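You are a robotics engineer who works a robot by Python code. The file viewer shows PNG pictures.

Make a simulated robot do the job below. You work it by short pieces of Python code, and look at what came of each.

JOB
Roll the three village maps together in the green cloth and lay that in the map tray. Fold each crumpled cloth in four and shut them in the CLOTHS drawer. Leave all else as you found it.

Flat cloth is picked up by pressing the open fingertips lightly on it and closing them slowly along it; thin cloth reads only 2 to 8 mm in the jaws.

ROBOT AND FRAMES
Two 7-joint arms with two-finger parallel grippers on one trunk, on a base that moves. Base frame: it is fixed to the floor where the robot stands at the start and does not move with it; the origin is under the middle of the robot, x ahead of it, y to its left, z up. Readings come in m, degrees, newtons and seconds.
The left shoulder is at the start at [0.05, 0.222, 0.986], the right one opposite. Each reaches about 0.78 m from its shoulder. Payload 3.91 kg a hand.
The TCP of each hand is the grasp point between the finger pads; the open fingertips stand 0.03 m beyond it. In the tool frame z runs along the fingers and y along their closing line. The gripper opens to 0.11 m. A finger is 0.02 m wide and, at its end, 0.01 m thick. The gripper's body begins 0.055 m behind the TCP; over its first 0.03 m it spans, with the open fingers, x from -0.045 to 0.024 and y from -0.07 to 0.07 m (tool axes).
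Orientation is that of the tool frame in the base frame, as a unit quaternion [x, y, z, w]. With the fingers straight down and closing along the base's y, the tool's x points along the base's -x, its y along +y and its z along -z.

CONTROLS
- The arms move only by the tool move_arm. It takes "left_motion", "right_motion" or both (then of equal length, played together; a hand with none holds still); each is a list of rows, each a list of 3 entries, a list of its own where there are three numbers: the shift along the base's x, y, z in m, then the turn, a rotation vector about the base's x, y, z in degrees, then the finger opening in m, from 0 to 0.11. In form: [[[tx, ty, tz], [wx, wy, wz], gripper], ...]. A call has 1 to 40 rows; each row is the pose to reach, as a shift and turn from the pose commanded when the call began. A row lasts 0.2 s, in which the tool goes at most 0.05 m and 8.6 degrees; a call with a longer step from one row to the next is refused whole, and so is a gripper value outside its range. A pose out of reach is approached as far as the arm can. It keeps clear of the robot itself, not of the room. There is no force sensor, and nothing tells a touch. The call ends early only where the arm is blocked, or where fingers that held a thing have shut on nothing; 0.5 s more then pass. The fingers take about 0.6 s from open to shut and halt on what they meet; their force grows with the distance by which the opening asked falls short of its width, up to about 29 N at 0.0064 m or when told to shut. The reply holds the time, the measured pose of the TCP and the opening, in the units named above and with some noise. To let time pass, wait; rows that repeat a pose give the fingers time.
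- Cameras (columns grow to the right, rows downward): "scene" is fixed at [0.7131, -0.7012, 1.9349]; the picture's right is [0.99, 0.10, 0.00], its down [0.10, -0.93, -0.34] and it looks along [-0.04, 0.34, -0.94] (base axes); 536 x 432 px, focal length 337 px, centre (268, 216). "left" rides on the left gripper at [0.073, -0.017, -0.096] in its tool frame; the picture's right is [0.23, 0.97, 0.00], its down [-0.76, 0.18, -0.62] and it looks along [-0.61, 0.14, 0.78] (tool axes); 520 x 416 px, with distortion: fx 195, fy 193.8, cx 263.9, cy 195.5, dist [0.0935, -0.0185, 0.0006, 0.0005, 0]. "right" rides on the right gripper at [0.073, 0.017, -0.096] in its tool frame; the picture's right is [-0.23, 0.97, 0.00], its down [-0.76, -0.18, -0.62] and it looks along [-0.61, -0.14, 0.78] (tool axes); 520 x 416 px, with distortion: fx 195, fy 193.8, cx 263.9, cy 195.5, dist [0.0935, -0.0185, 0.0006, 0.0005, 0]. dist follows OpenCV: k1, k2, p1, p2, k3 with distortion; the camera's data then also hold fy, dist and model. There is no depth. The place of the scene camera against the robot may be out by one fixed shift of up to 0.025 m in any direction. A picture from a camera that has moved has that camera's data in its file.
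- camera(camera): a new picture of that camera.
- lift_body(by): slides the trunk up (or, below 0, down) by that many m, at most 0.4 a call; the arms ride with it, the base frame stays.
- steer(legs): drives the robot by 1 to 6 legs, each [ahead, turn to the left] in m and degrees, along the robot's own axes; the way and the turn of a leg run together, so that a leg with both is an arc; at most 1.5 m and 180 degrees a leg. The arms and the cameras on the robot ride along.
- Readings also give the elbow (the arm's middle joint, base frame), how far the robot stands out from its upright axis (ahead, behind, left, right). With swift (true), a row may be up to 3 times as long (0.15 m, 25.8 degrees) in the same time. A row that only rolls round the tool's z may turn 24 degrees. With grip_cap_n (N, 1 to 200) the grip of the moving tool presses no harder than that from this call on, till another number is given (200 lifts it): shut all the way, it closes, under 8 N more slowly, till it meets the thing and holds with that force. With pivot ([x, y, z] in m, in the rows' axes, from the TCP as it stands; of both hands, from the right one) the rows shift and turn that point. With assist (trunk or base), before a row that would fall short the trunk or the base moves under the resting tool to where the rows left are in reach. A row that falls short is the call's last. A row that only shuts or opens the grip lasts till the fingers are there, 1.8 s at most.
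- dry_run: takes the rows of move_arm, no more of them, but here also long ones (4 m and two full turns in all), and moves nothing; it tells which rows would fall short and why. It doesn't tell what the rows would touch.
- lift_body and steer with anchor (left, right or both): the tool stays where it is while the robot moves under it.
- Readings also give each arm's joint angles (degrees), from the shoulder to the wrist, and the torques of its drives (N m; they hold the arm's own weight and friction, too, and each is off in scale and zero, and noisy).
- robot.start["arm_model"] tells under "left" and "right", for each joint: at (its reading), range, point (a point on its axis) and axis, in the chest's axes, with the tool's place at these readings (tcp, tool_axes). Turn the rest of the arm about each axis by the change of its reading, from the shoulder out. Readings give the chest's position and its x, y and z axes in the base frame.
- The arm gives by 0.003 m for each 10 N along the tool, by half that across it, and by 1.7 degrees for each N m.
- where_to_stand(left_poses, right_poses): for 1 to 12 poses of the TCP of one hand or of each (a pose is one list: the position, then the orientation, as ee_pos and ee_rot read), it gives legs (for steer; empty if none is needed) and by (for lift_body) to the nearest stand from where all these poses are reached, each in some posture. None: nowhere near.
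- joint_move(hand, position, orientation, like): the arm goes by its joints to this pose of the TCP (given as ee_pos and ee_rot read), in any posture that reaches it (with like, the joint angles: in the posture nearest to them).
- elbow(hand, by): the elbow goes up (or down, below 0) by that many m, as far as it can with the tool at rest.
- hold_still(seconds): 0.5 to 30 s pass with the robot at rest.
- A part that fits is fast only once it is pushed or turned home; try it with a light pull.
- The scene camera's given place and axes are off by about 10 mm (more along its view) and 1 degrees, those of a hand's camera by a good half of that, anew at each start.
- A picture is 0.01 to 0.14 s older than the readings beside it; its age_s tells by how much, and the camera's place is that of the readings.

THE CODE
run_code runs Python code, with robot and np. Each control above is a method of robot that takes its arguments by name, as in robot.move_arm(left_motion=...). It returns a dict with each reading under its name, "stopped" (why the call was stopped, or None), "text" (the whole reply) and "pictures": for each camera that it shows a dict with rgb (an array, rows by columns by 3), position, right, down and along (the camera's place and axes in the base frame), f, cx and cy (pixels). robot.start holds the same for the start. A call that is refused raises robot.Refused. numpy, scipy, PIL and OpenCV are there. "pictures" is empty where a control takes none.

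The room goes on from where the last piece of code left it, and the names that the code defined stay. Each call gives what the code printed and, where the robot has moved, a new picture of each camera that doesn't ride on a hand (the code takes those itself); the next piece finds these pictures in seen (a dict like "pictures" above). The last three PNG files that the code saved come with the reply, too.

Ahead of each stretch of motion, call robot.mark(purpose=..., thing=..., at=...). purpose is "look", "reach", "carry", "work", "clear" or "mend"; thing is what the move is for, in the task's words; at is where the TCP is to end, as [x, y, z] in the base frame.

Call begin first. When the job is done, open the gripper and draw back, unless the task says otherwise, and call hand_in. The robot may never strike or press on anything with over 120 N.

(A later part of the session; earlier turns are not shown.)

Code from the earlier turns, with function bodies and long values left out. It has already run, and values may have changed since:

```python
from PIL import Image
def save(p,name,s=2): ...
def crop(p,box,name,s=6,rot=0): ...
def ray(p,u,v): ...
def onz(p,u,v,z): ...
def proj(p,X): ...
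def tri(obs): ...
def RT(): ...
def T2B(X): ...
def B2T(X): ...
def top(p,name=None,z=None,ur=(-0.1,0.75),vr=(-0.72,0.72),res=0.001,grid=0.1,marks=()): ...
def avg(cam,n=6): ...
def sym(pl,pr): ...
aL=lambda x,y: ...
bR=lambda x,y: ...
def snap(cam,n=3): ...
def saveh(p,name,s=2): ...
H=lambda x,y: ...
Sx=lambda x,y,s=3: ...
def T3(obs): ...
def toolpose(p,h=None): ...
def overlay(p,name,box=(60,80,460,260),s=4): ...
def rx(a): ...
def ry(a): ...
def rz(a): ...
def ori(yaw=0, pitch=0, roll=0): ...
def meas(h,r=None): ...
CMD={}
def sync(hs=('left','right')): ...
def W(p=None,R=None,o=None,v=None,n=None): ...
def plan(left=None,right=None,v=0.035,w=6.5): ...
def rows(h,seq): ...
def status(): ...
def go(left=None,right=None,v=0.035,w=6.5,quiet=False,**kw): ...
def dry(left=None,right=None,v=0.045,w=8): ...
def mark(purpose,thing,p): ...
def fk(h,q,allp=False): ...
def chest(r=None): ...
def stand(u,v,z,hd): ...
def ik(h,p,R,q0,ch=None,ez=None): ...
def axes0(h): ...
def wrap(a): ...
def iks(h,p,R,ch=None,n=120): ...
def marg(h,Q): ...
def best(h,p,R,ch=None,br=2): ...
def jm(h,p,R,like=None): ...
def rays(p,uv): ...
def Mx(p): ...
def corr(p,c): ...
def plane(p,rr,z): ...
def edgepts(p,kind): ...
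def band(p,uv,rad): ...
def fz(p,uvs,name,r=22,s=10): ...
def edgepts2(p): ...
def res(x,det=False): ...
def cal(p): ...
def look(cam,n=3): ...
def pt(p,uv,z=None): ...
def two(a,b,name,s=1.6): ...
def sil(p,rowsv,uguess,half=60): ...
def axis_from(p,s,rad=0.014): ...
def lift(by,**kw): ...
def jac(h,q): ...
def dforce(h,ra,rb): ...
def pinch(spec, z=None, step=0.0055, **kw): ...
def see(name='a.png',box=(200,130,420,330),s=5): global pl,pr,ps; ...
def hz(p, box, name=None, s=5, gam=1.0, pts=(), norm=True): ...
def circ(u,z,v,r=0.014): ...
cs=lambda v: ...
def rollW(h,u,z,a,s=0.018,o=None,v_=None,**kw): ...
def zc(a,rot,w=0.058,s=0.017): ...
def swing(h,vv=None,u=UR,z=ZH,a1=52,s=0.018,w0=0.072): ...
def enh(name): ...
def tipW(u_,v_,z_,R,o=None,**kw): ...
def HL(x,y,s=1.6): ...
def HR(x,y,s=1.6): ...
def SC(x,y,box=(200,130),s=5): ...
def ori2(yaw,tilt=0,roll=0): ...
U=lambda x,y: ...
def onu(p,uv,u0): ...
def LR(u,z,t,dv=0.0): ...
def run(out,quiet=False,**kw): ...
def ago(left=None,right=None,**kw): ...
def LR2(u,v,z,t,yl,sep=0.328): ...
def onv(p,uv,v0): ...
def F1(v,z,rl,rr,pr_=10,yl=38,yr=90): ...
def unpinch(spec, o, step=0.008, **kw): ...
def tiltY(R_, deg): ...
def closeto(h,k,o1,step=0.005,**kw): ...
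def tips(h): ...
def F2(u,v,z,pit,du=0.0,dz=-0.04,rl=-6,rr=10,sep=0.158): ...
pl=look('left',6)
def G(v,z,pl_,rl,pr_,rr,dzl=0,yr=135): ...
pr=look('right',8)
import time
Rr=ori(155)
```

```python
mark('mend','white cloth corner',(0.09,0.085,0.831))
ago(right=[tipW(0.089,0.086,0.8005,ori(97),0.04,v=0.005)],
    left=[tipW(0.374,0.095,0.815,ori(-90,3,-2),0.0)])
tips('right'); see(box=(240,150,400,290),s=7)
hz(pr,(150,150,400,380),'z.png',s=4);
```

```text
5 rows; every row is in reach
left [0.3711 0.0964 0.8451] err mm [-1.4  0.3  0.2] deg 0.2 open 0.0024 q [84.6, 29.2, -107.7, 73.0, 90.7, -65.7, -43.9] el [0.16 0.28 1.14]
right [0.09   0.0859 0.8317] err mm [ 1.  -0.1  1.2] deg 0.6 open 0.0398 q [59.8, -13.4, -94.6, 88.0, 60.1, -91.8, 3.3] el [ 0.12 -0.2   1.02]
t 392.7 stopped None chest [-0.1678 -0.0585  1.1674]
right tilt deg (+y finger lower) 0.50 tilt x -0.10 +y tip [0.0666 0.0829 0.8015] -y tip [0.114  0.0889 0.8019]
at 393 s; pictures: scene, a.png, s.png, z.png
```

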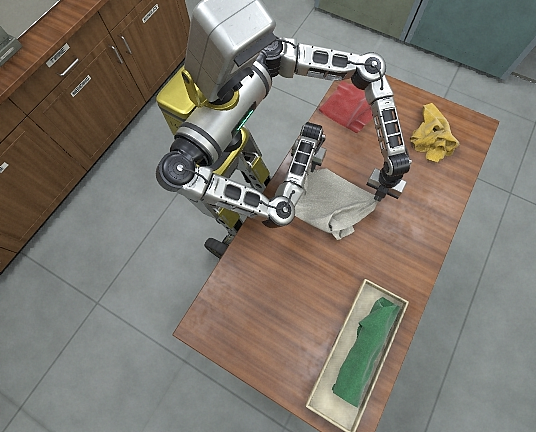

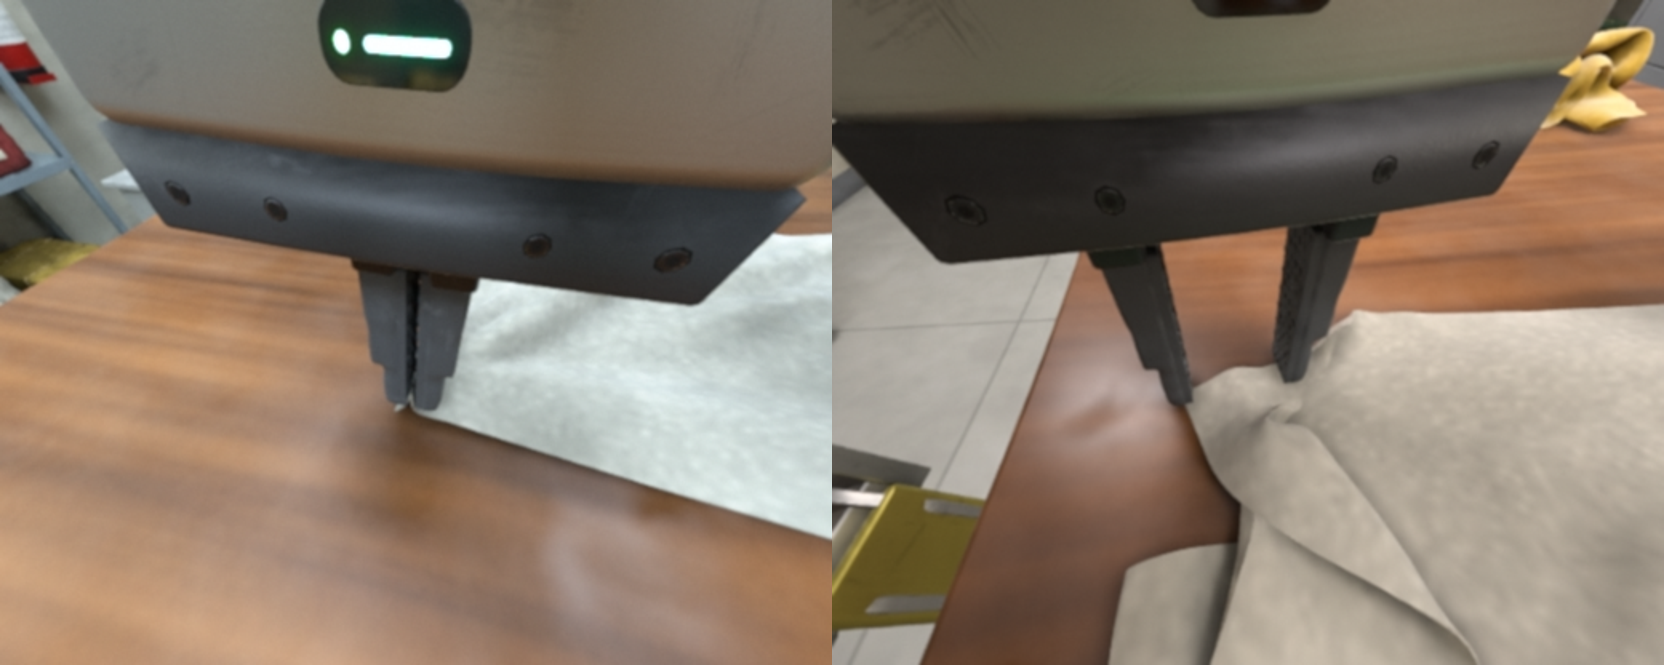

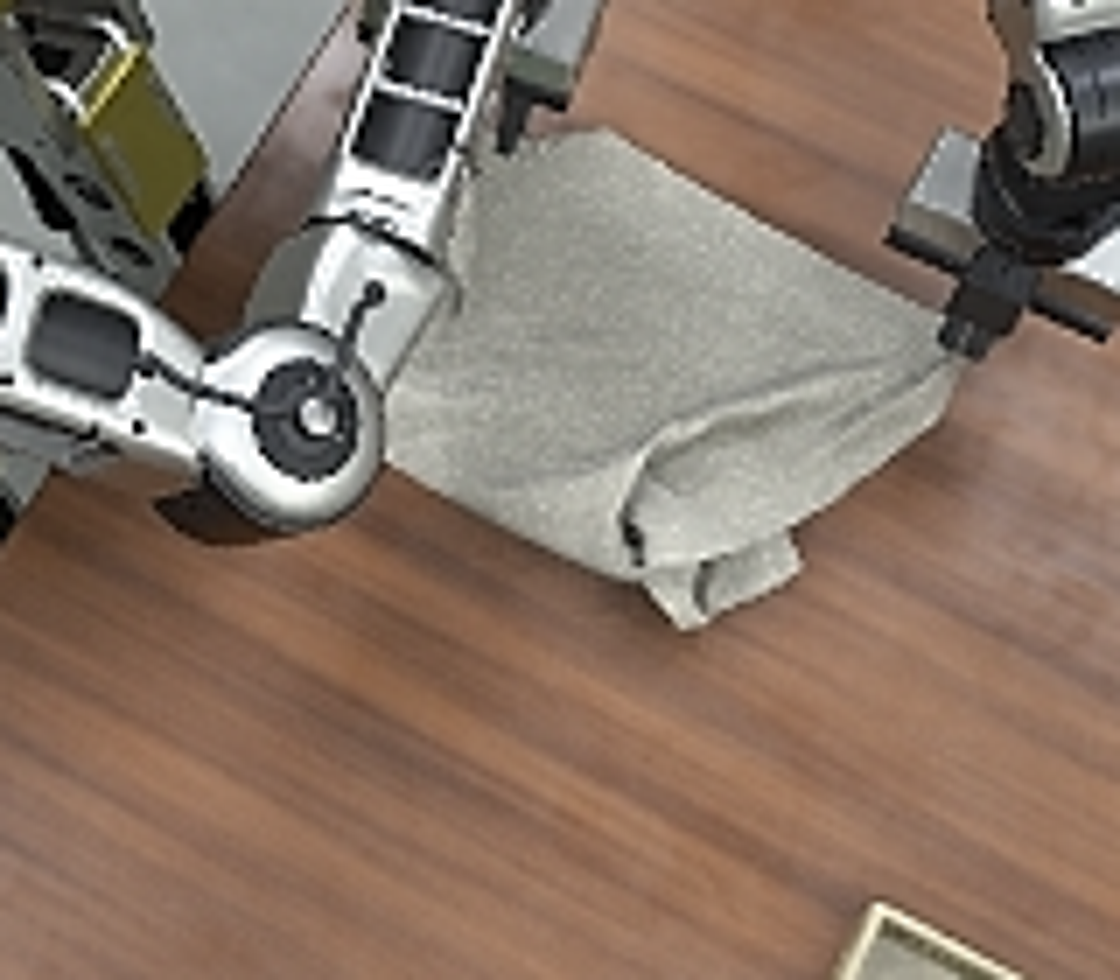

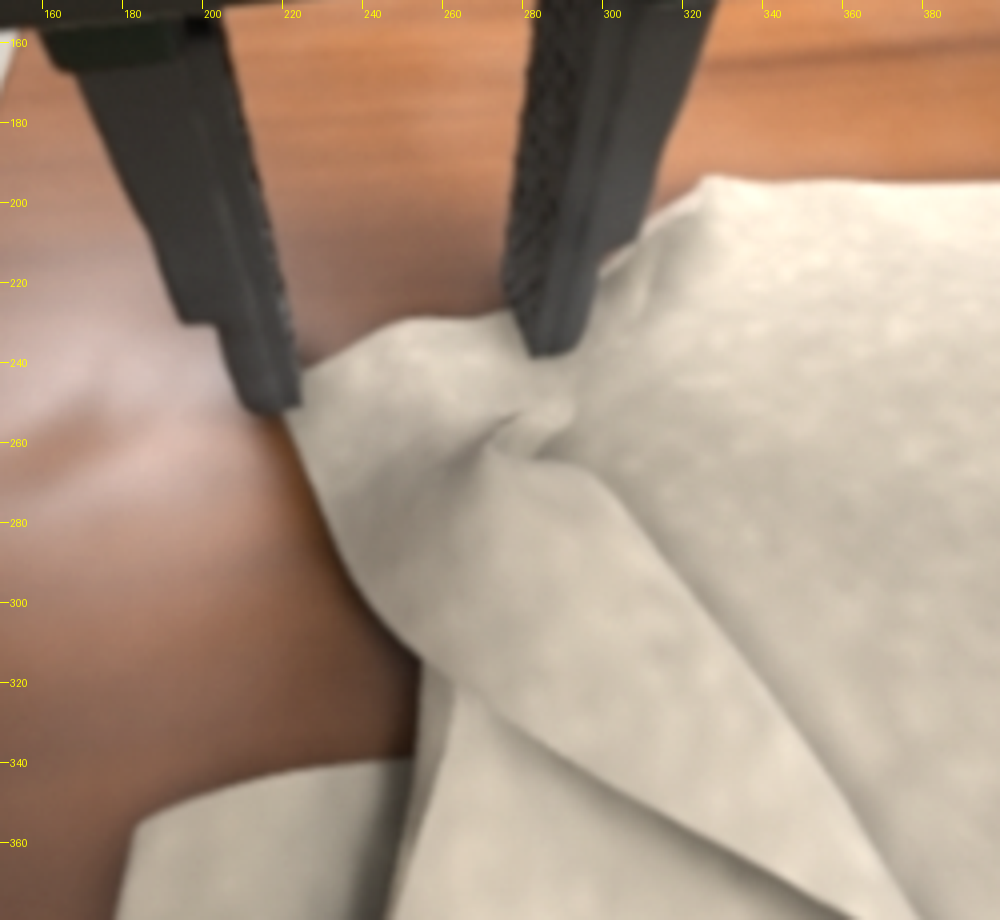

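```python
pr=look('right',6)
im=top(pr,'t.png',z=0.801,ur=(0.02,0.2),vr=(-0.0,0.15),res=0.00018,grid=0.01)
a=im.astype(float).mean(2); a=np.clip((a-110)/(235-110),0,1)*255
Image.fromarray(a.astype(np.uint8)).save('t2.png')
```

```text
at 393 s; pictures: t.png, t2.png
```

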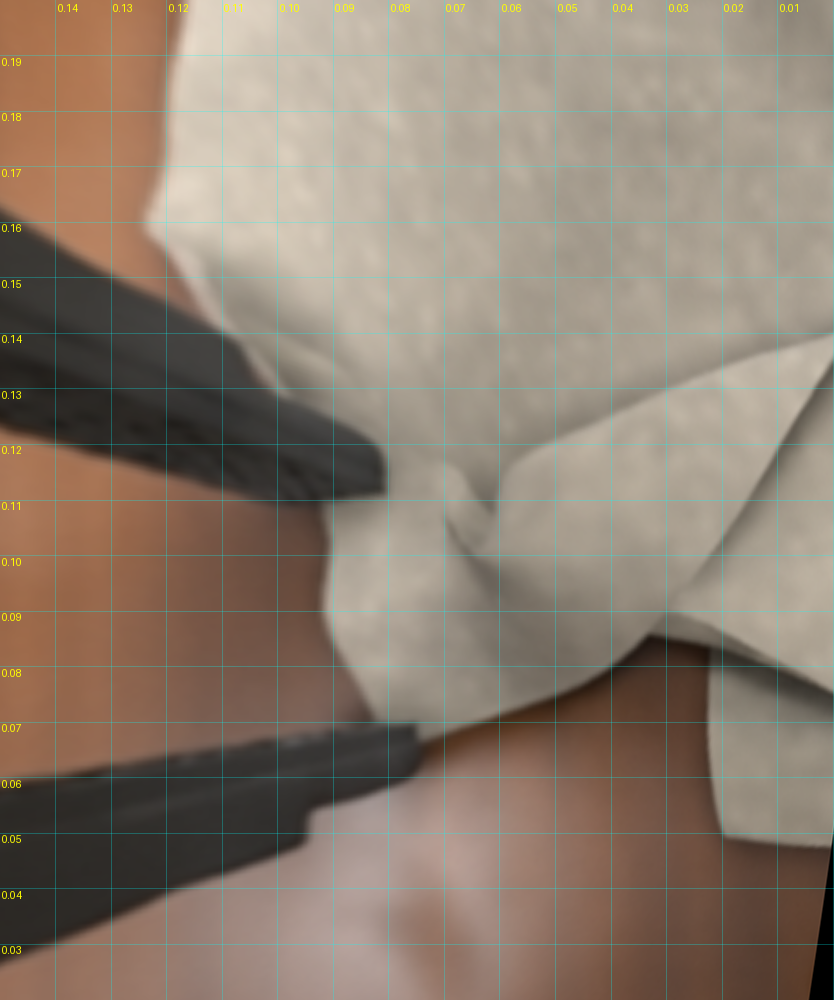

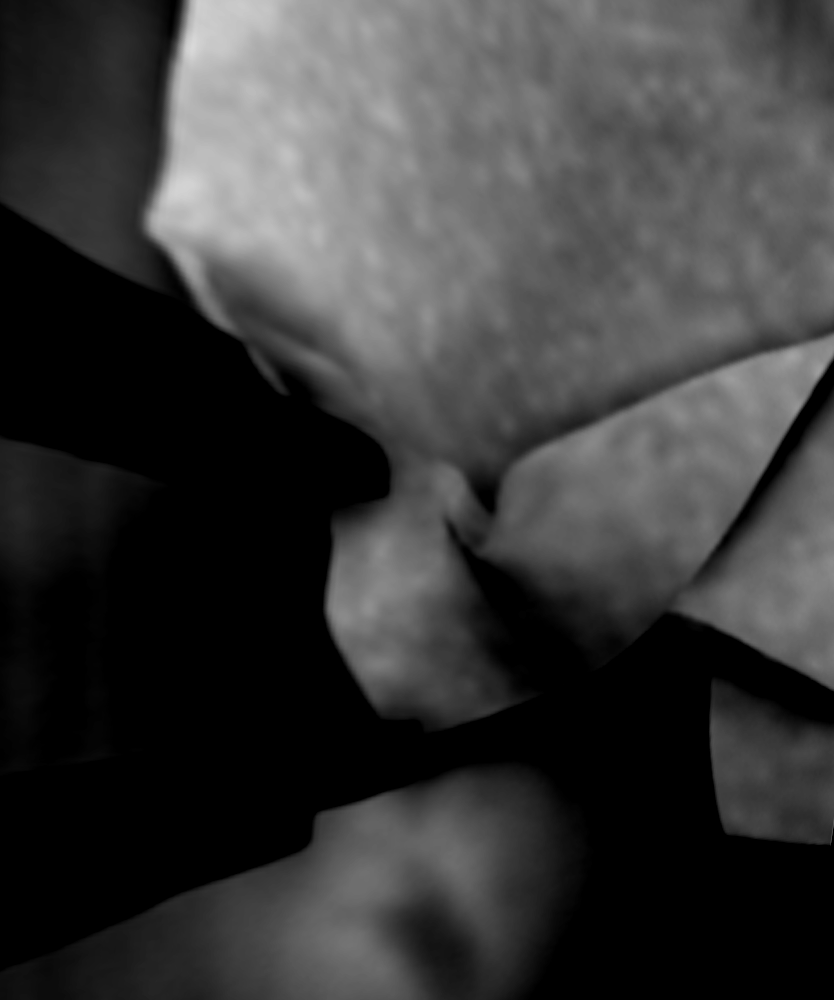

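```python
p,R_,o=CMD['right']
piv=p+0.03*R_[:,2]+0.022*R_[:,1]
Rt=tiltY(R_,9)
pn=piv-0.03*Rt[:,2]-0.022*Rt[:,1]+[0,0,0.0008]
print(piv,pn)
ago(right=[W(pn,Rt,0.04,n=2),W(n=3)],left=[W(n=2),tipW(0.388,0.092,0.815,ori(-90,3,-2),0.0,n=3)])
tips('right'); see(box=None)
top(pr,'t.png',z=0.801,ur=(0.02,0.2),vr=(-0.0,0.15),res=0.00018,grid=0.01);
```

```text
[0.0672 0.0833 0.8005] [0.0841 0.0854 0.8344]
5 rows; every row is in reach
left [0.3853 0.0932 0.8451] err mm [-1.2  0.1  0.2] deg 0.2 open 0.0024 q [83.9, 26.8, -106.7, 68.0, 91.6, -66.3, -46.5] el [0.16 0.27 1.13]
right [0.084  0.0853 0.8348] err mm [-0.1 -0.1  0.4] deg 0.5 open 0.0396 q [60.7, -13.7, -98.1, 93.7, 52.9, -92.5, 10.1] el [ 0.13 -0.2   1.03]
t 394.1 stopped None chest [-0.1675 -0.0584  1.1674]
right tilt deg (+y finger lower) 8.76 tilt x 0.37 +y tip [0.0652 0.0832 0.8015] -y tip [0.1118 0.089  0.8088]
at 394 s; pictures: scene, a.png, t.png
```

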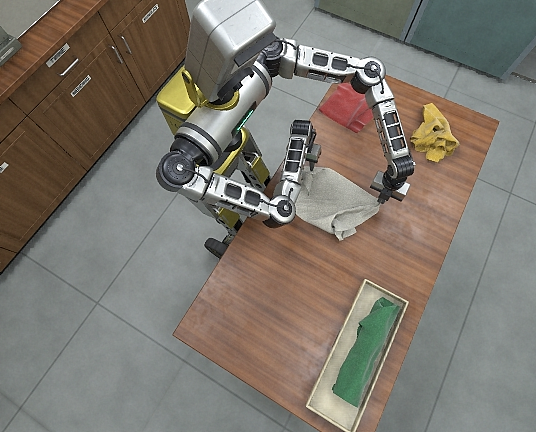

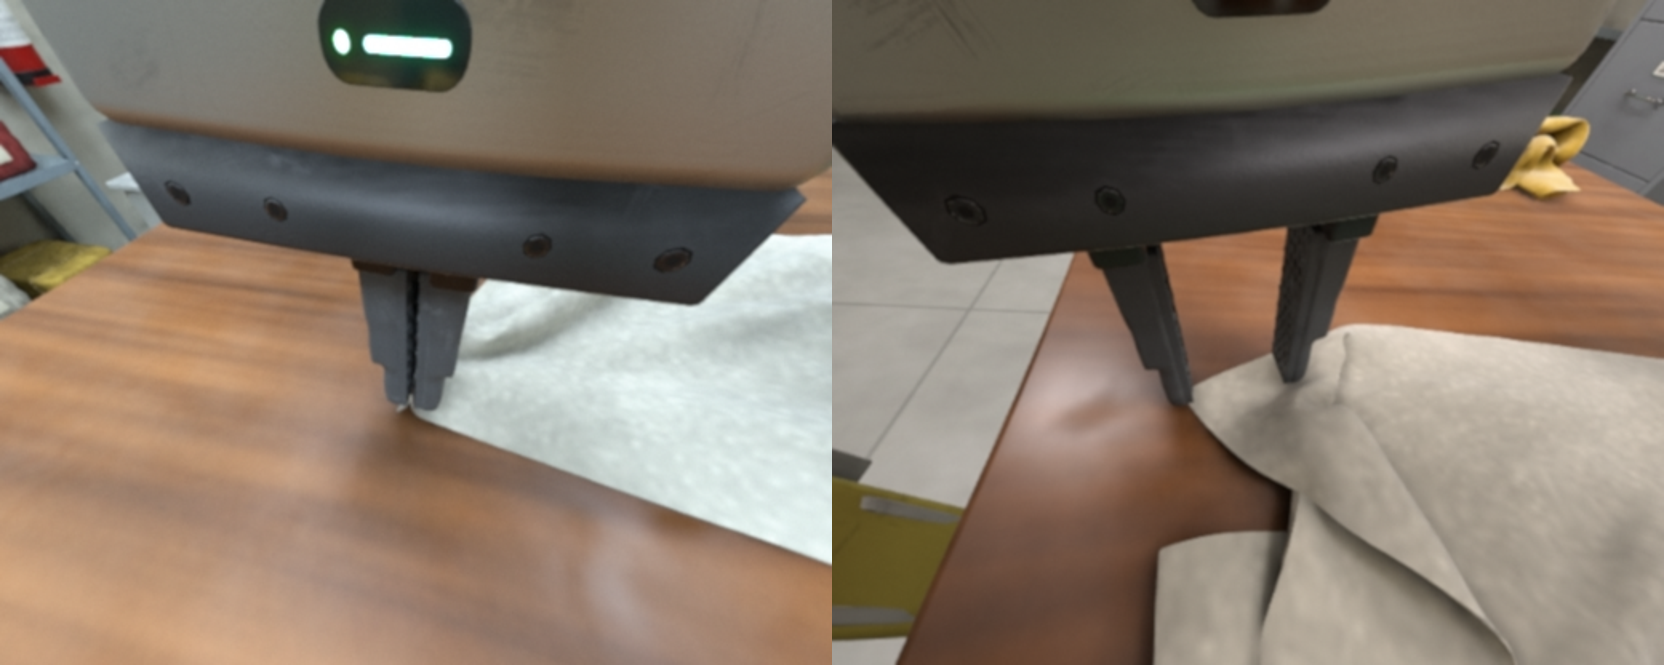

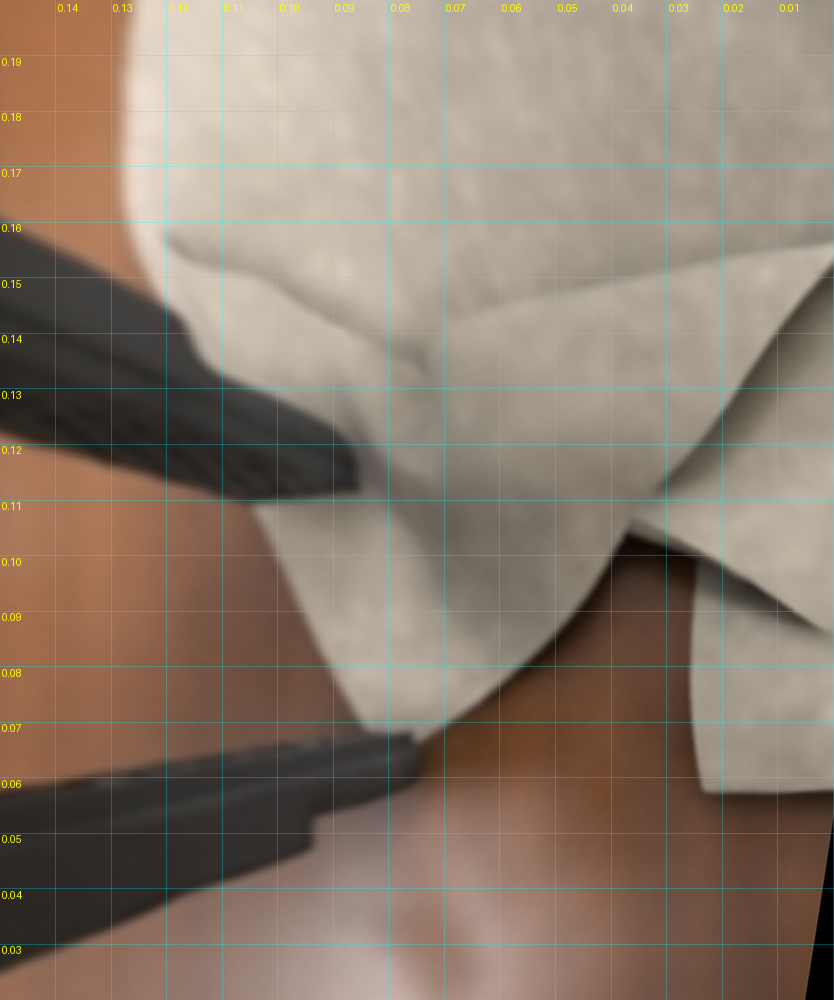

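```python
mark('reach','white cloth corner',(0.0925,0.085,0.83))
Rr=ori(114)
ago(right=[W(n=1),tipW(0.090,0.086,0.813,tiltY(ori(104),4),0.04,n=2),tipW(0.093,0.085,0.812,Rr,0.04,n=2),tipW(0.093,0.085,0.7998,Rr,0.04,v=0.008)],
    left=[tipW(0.365,0.095,0.825,ori(-90,3,-2),0.0,n=1),W(n=2),W(n=2),W()])
tips('right'); see(box=None)
top(pr,'t.png',z=0.801,ur=(0.02,0.2),vr=(-0.0,0.15),res=0.00018,grid=0.01);
```

```text
7 rows; every row is in reach
left [0.3629 0.0965 0.8553] err mm [-0.6  0.5  0.4] deg 0.2 open 0.0024 q [87.1, 30.7, -109.5, 77.0, 91.3, -65.4, -41.6] el [0.16 0.29 1.15]
right [0.0932 0.0852 0.8312] err mm [0.2 0.2 1.4] deg 0.1 open 0.0396 q [62.0, -13.3, -95.9, 87.6, 62.7, -89.7, -13.3] el [ 0.13 -0.2   1.03]
t 396.0 stopped None chest [-0.1677 -0.0586  1.1667]
right tilt deg (+y finger lower) 0.08 tilt x 0.08 +y tip [0.0715 0.0755 0.8012] -y tip [0.115  0.0949 0.8012]
at 396 s; pictures: scene, a.png, t.png
```

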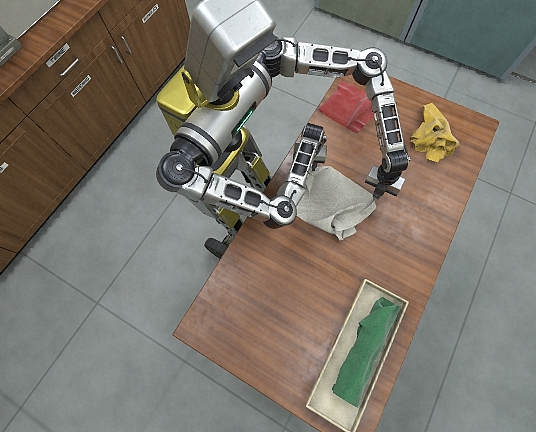

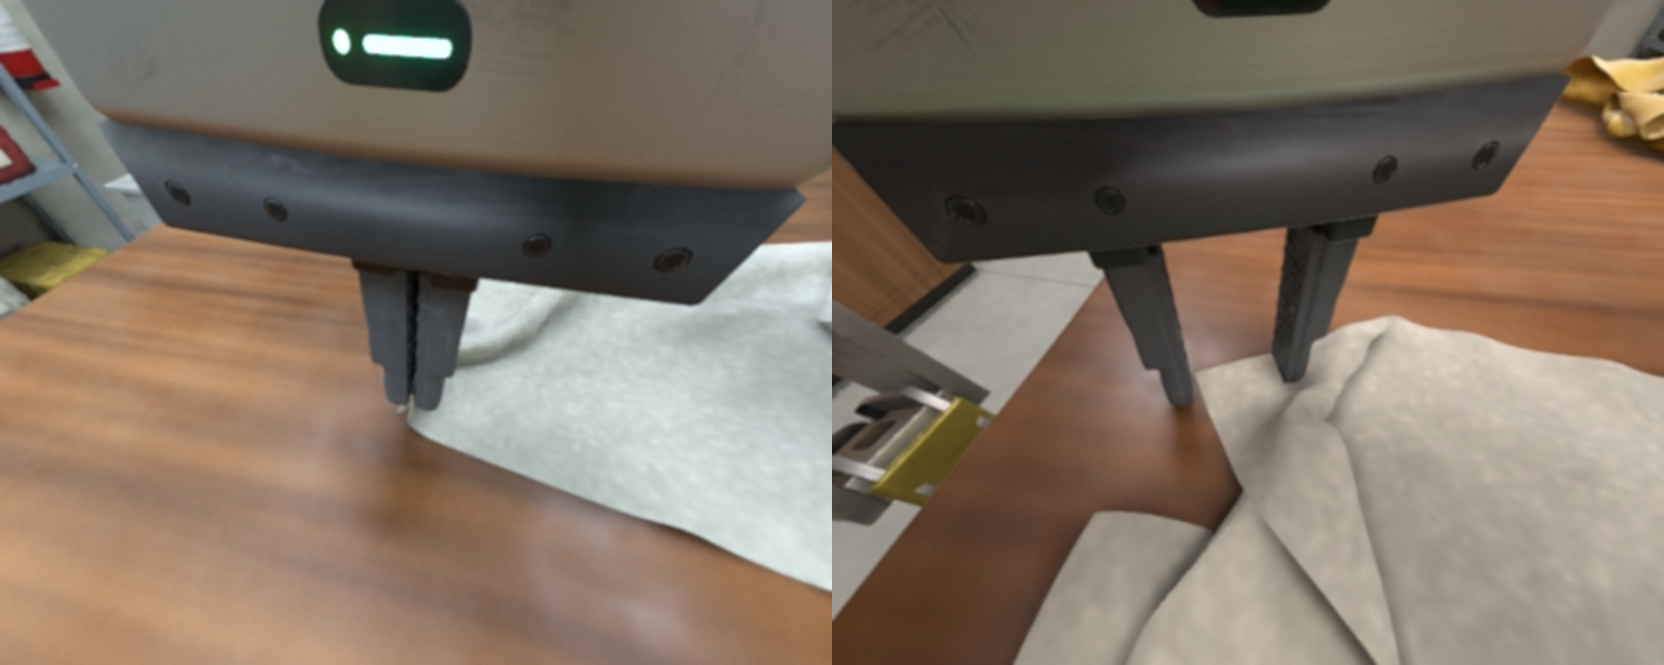

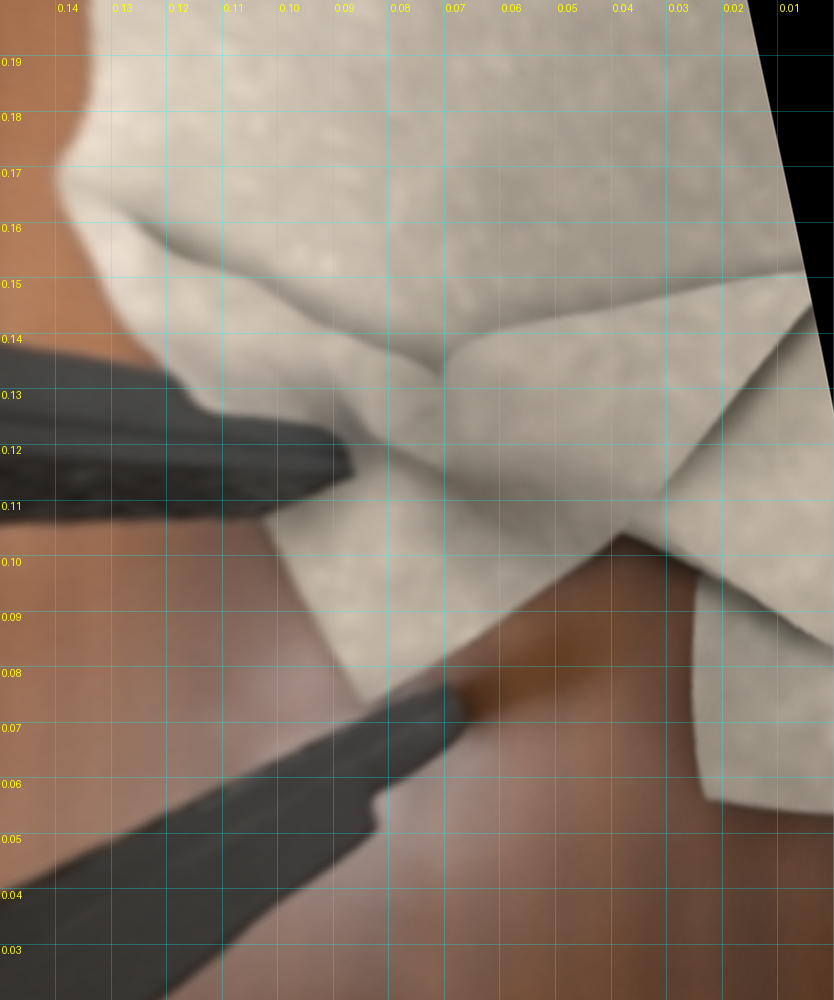

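```python
p,R_,o=CMD['right']
def rock(h,k,deg,o1,dz=0.0):
    # pose with the finger on side k kept where it is, hand tilted so that this finger is the lower by deg, opening o1
    p,R_,o=CMD[h]; piv=p+0.03*R_[:,2]+k*(o/2+0.003)*R_[:,1]
    Rt=tiltY(R_,k*deg); return W(piv-0.03*Rt[:,2]-k*(o1/2+0.003)*Rt[:,1]+[0,0,dz],Rt,o1)
ws=[rock('right',-1,6,0.04,0.001),rock('right',-1,6,0.028,0.001),rock('right',-1,6,0.028,0.001),rock('right',-1,0,0.028,0.0)]
for w_,n in zip(ws,(1,2,1,2)): w_['n']=n
ago(right=ws)
tips('right'); see(box=None)
top(pr,'t.png',z=0.801,ur=(0.02,0.2),vr=(-0.0,0.15),res=0.00018,grid=0.01);
```

```text
6 rows; every row is in reach
left [0.3627 0.0964 0.8555] err mm [-0.7  0.3  0.6] deg 0.2 open 0.0024 q [87.2, 30.7, -109.5, 77.1, 91.3, -65.5, -41.6] el [0.16 0.29 1.15]
right [0.0986 0.0879 0.8314] err mm [0.1 0.4 1.6] deg 0.3 open 0.0283 q [62.2, -13.8, -95.5, 85.9, 63.1, -89.6, -14.8] el [ 0.13 -0.2   1.03]
t 397.6 stopped None chest [-0.1677 -0.0587  1.1666]
right tilt deg (+y finger lower) -0.16 tilt x 0.00 +y tip [0.082  0.0804 0.8015] -y tip [0.1151 0.0953 0.8013]
at 398 s; pictures: scene, a.png, t.png
```

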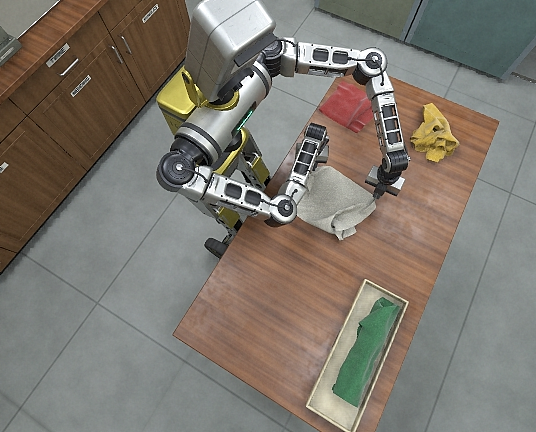

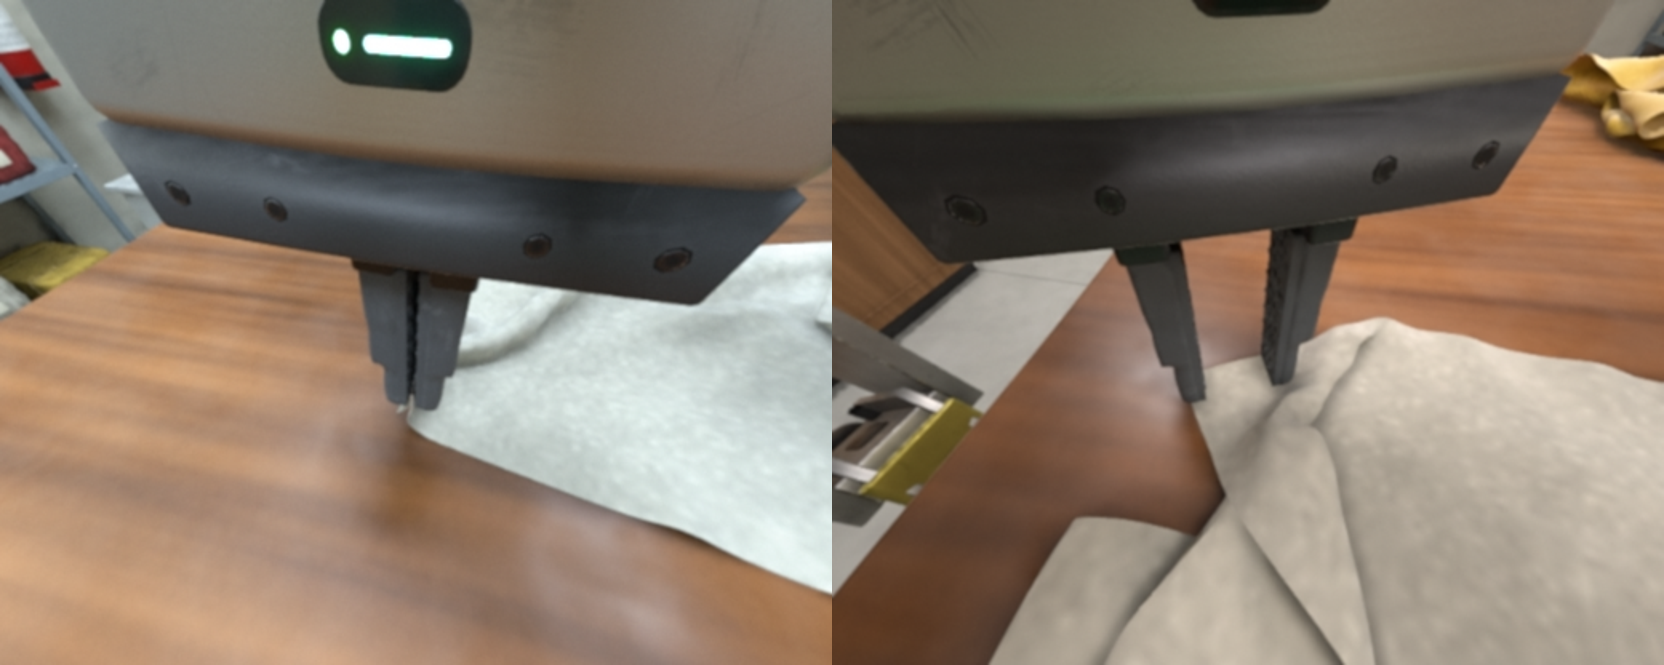

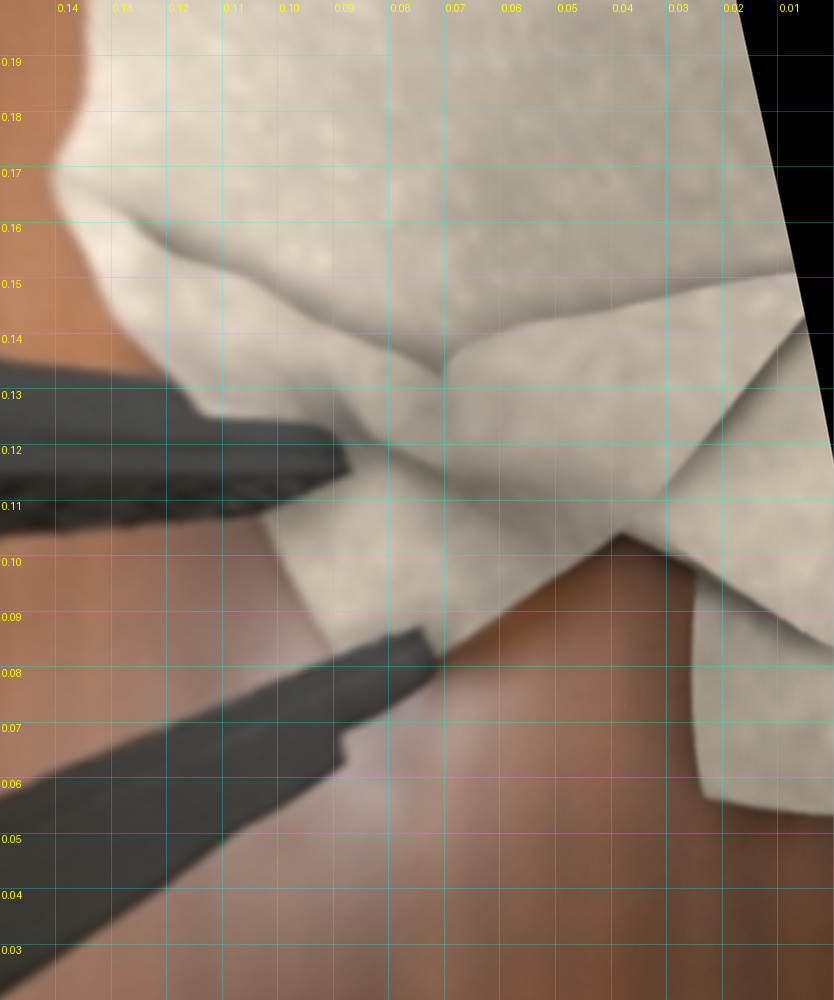

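```python
pinch({'right':0.5},step=0.004)
see(box=None)
hz(pr,(190,170,360,330),'z.png',s=6);
```

```text
left [0.3627 0.0966 0.8554] err mm [-0.7  0.5  0.5] deg 0.2 open 0.0024 q [87.2, 30.7, -109.5, 77.1, 91.3, -65.5, -41.6] el [0.16 0.29 1.15]
right [0.0936 0.086  0.8314] err mm [0.6 1.  1.6] deg 0.3 open 0.0026 q [62.0, -13.6, -95.9, 87.3, 62.6, -90.0, -13.5] el [ 0.13 -0.2   1.03]
t 399.5 stopped None chest [-0.1676 -0.0583  1.1665]
at 400 s; pictures: scene, a.png, z.png
```

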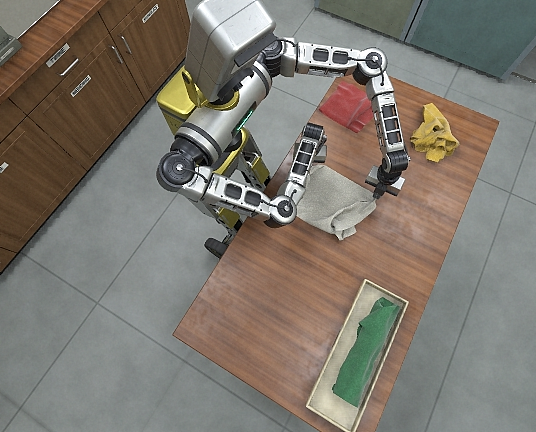

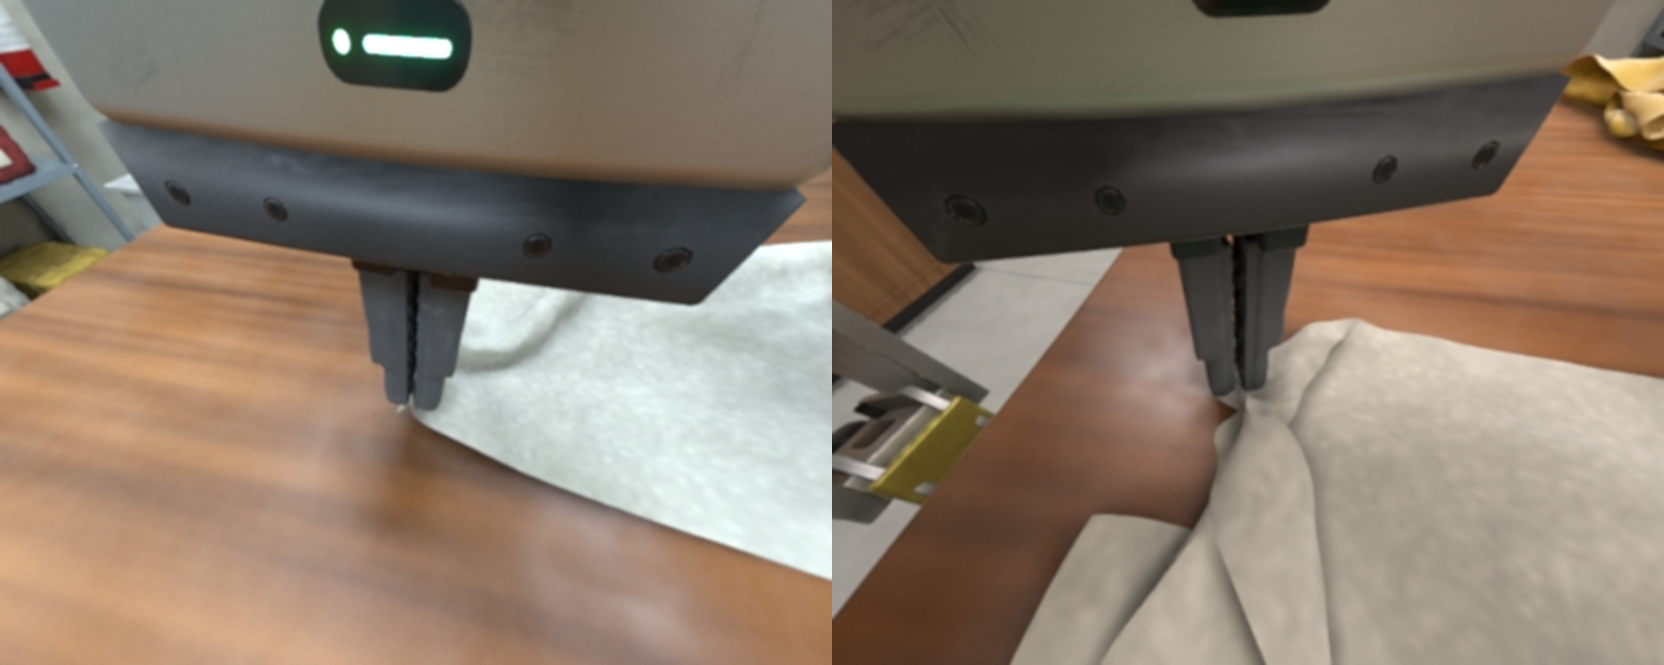

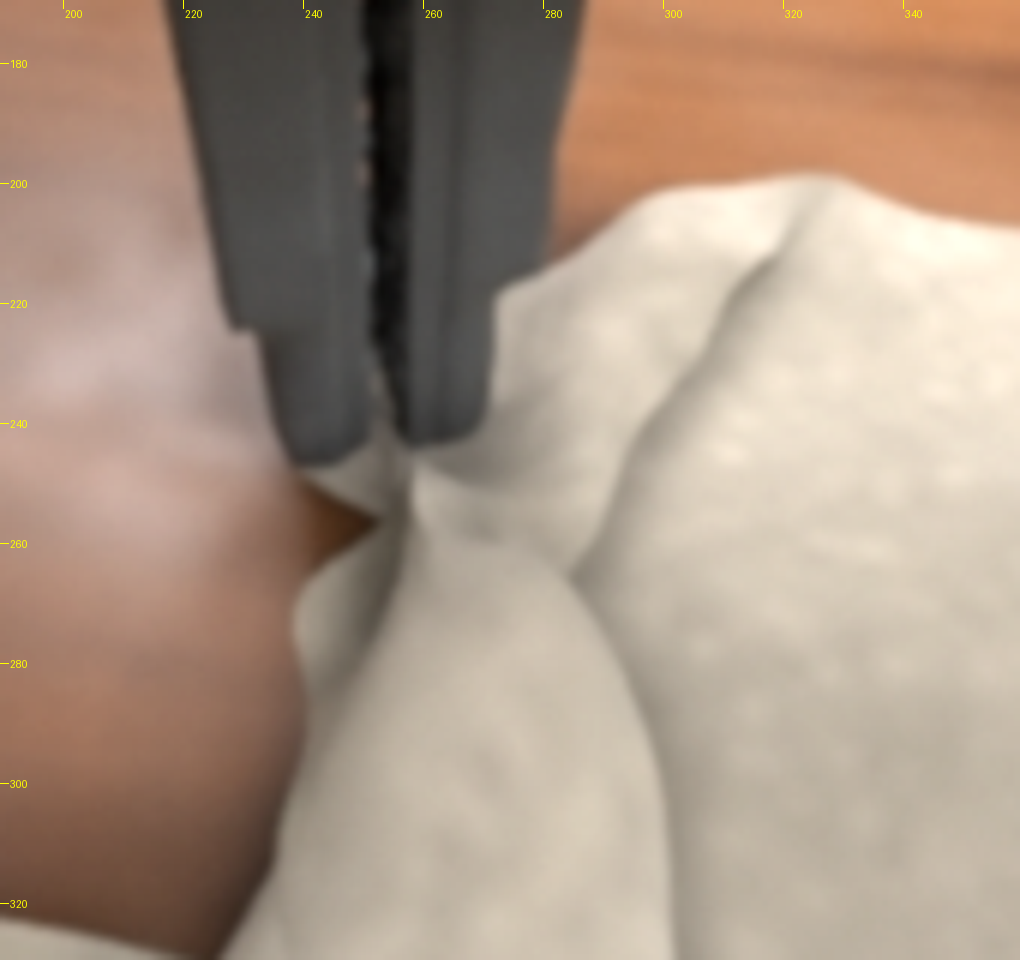

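```python
RL=lambda pitch=0,roll=0: ori(-90,pitch,roll)
RR=lambda pitch=0,roll=0: ori(90,pitch,roll)
R_=[tipW(0.094,0.086,0.83,ori(110,0,3),0.0,v=0.02),tipW(0.098,0.092,0.98,ori(96,0,18),0.0),tipW(0.10,0.10,1.165,RR(0,34),0.0)]
L_=[tipW(0.365,0.095,0.84,RL(4,-2),0.0),tipW(0.368,0.097,0.98,RL(12,0),0.0),tipW(0.373,0.10,1.165,RL(24,0),0.0)]
dry(left=L_,right=R_);
```

```text
10 rows; every row is in reach
at 400 s; pictures: scene
```

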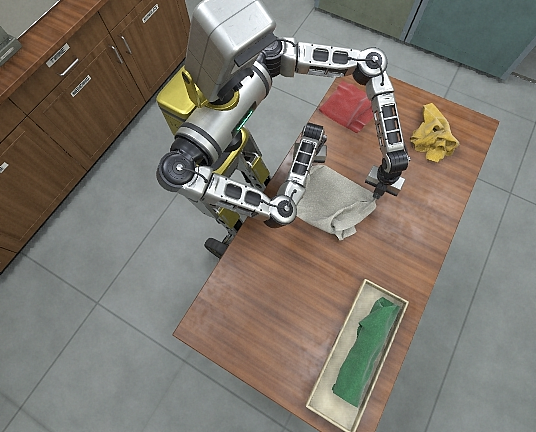

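```python
mark('work','white cloth',(0.10,0.085,1.19))
go(left=L_,right=R_,v=0.028)
see(box=(230,110,420,290),s=6)
```

```text
left [0.36   0.1004 1.1934] err mm [-0.8  0.4  1. ] deg 0.3 open 0.0024 q [121.9, 36.9, -97.3, 88.8, 96.2, -88.1, -37.1] el [0.11 0.32 1.3 ]
right [0.1   0.083 1.19 ] err mm [-0.  -0.2  0.1] deg 0.3 open 0.0022 q [89.1, -6.5, -52.3, 105.1, 87.7, -94.9, 18.2] el [ 0.17 -0.24  1.17]
t 402.8 stopped None chest [-0.1674 -0.0584  1.1663]
at 403 s; pictures: scene, a.png, s.png
```

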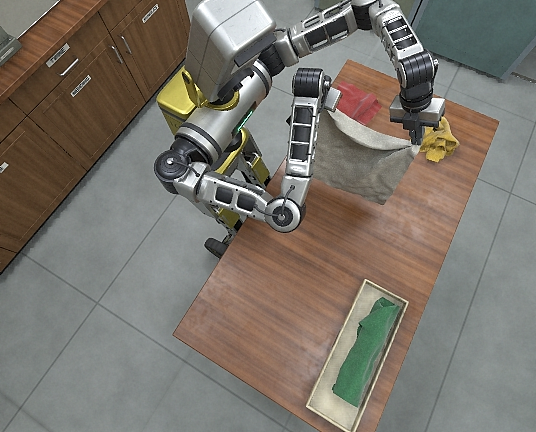

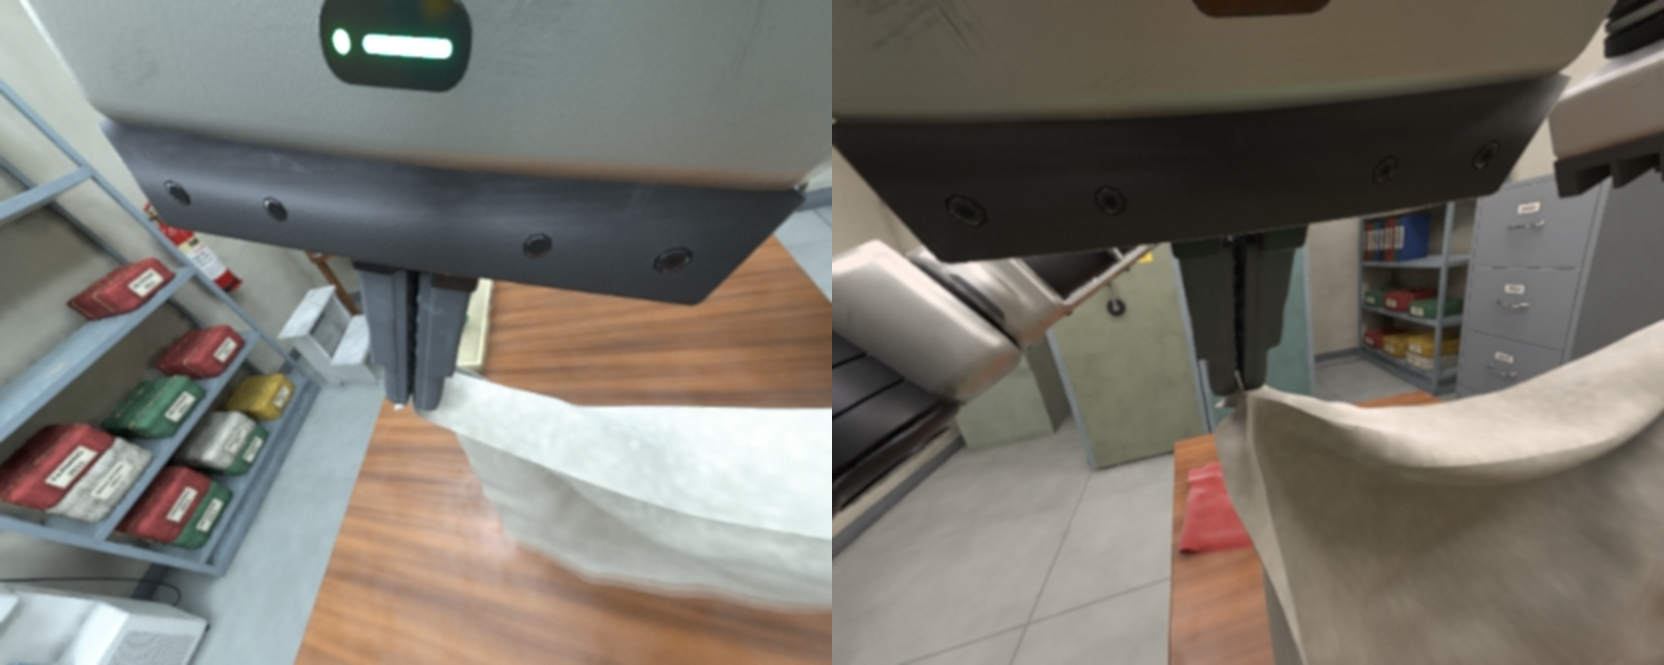

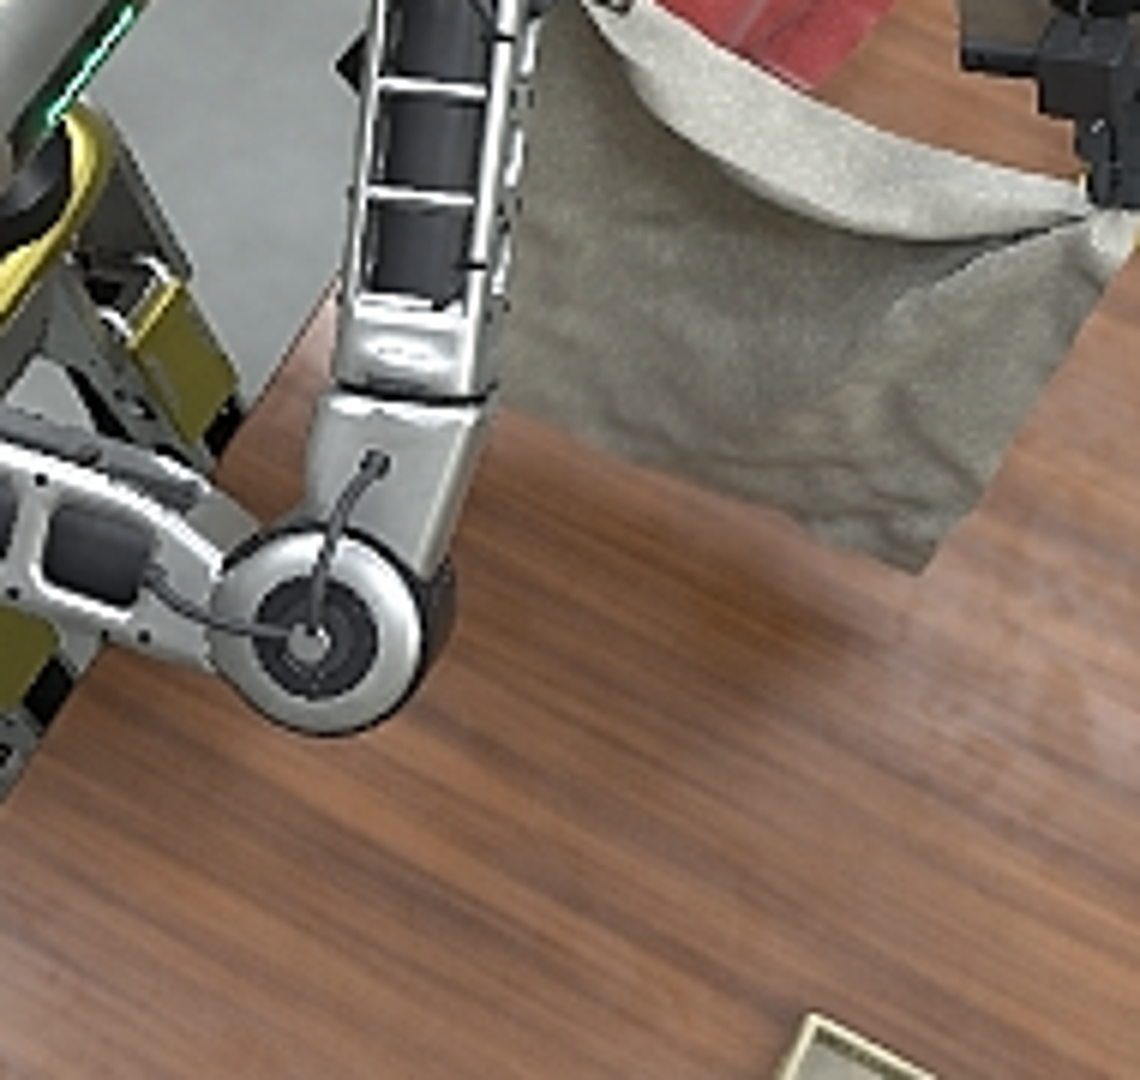

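```python
time.sleep(2.0)
see(box=(260,90,430,230),s=7)
hz(pl,(200,200,520,416),'z.png',s=4);
```

```text
at 406 s; pictures: a.png, s.png, z.png
```

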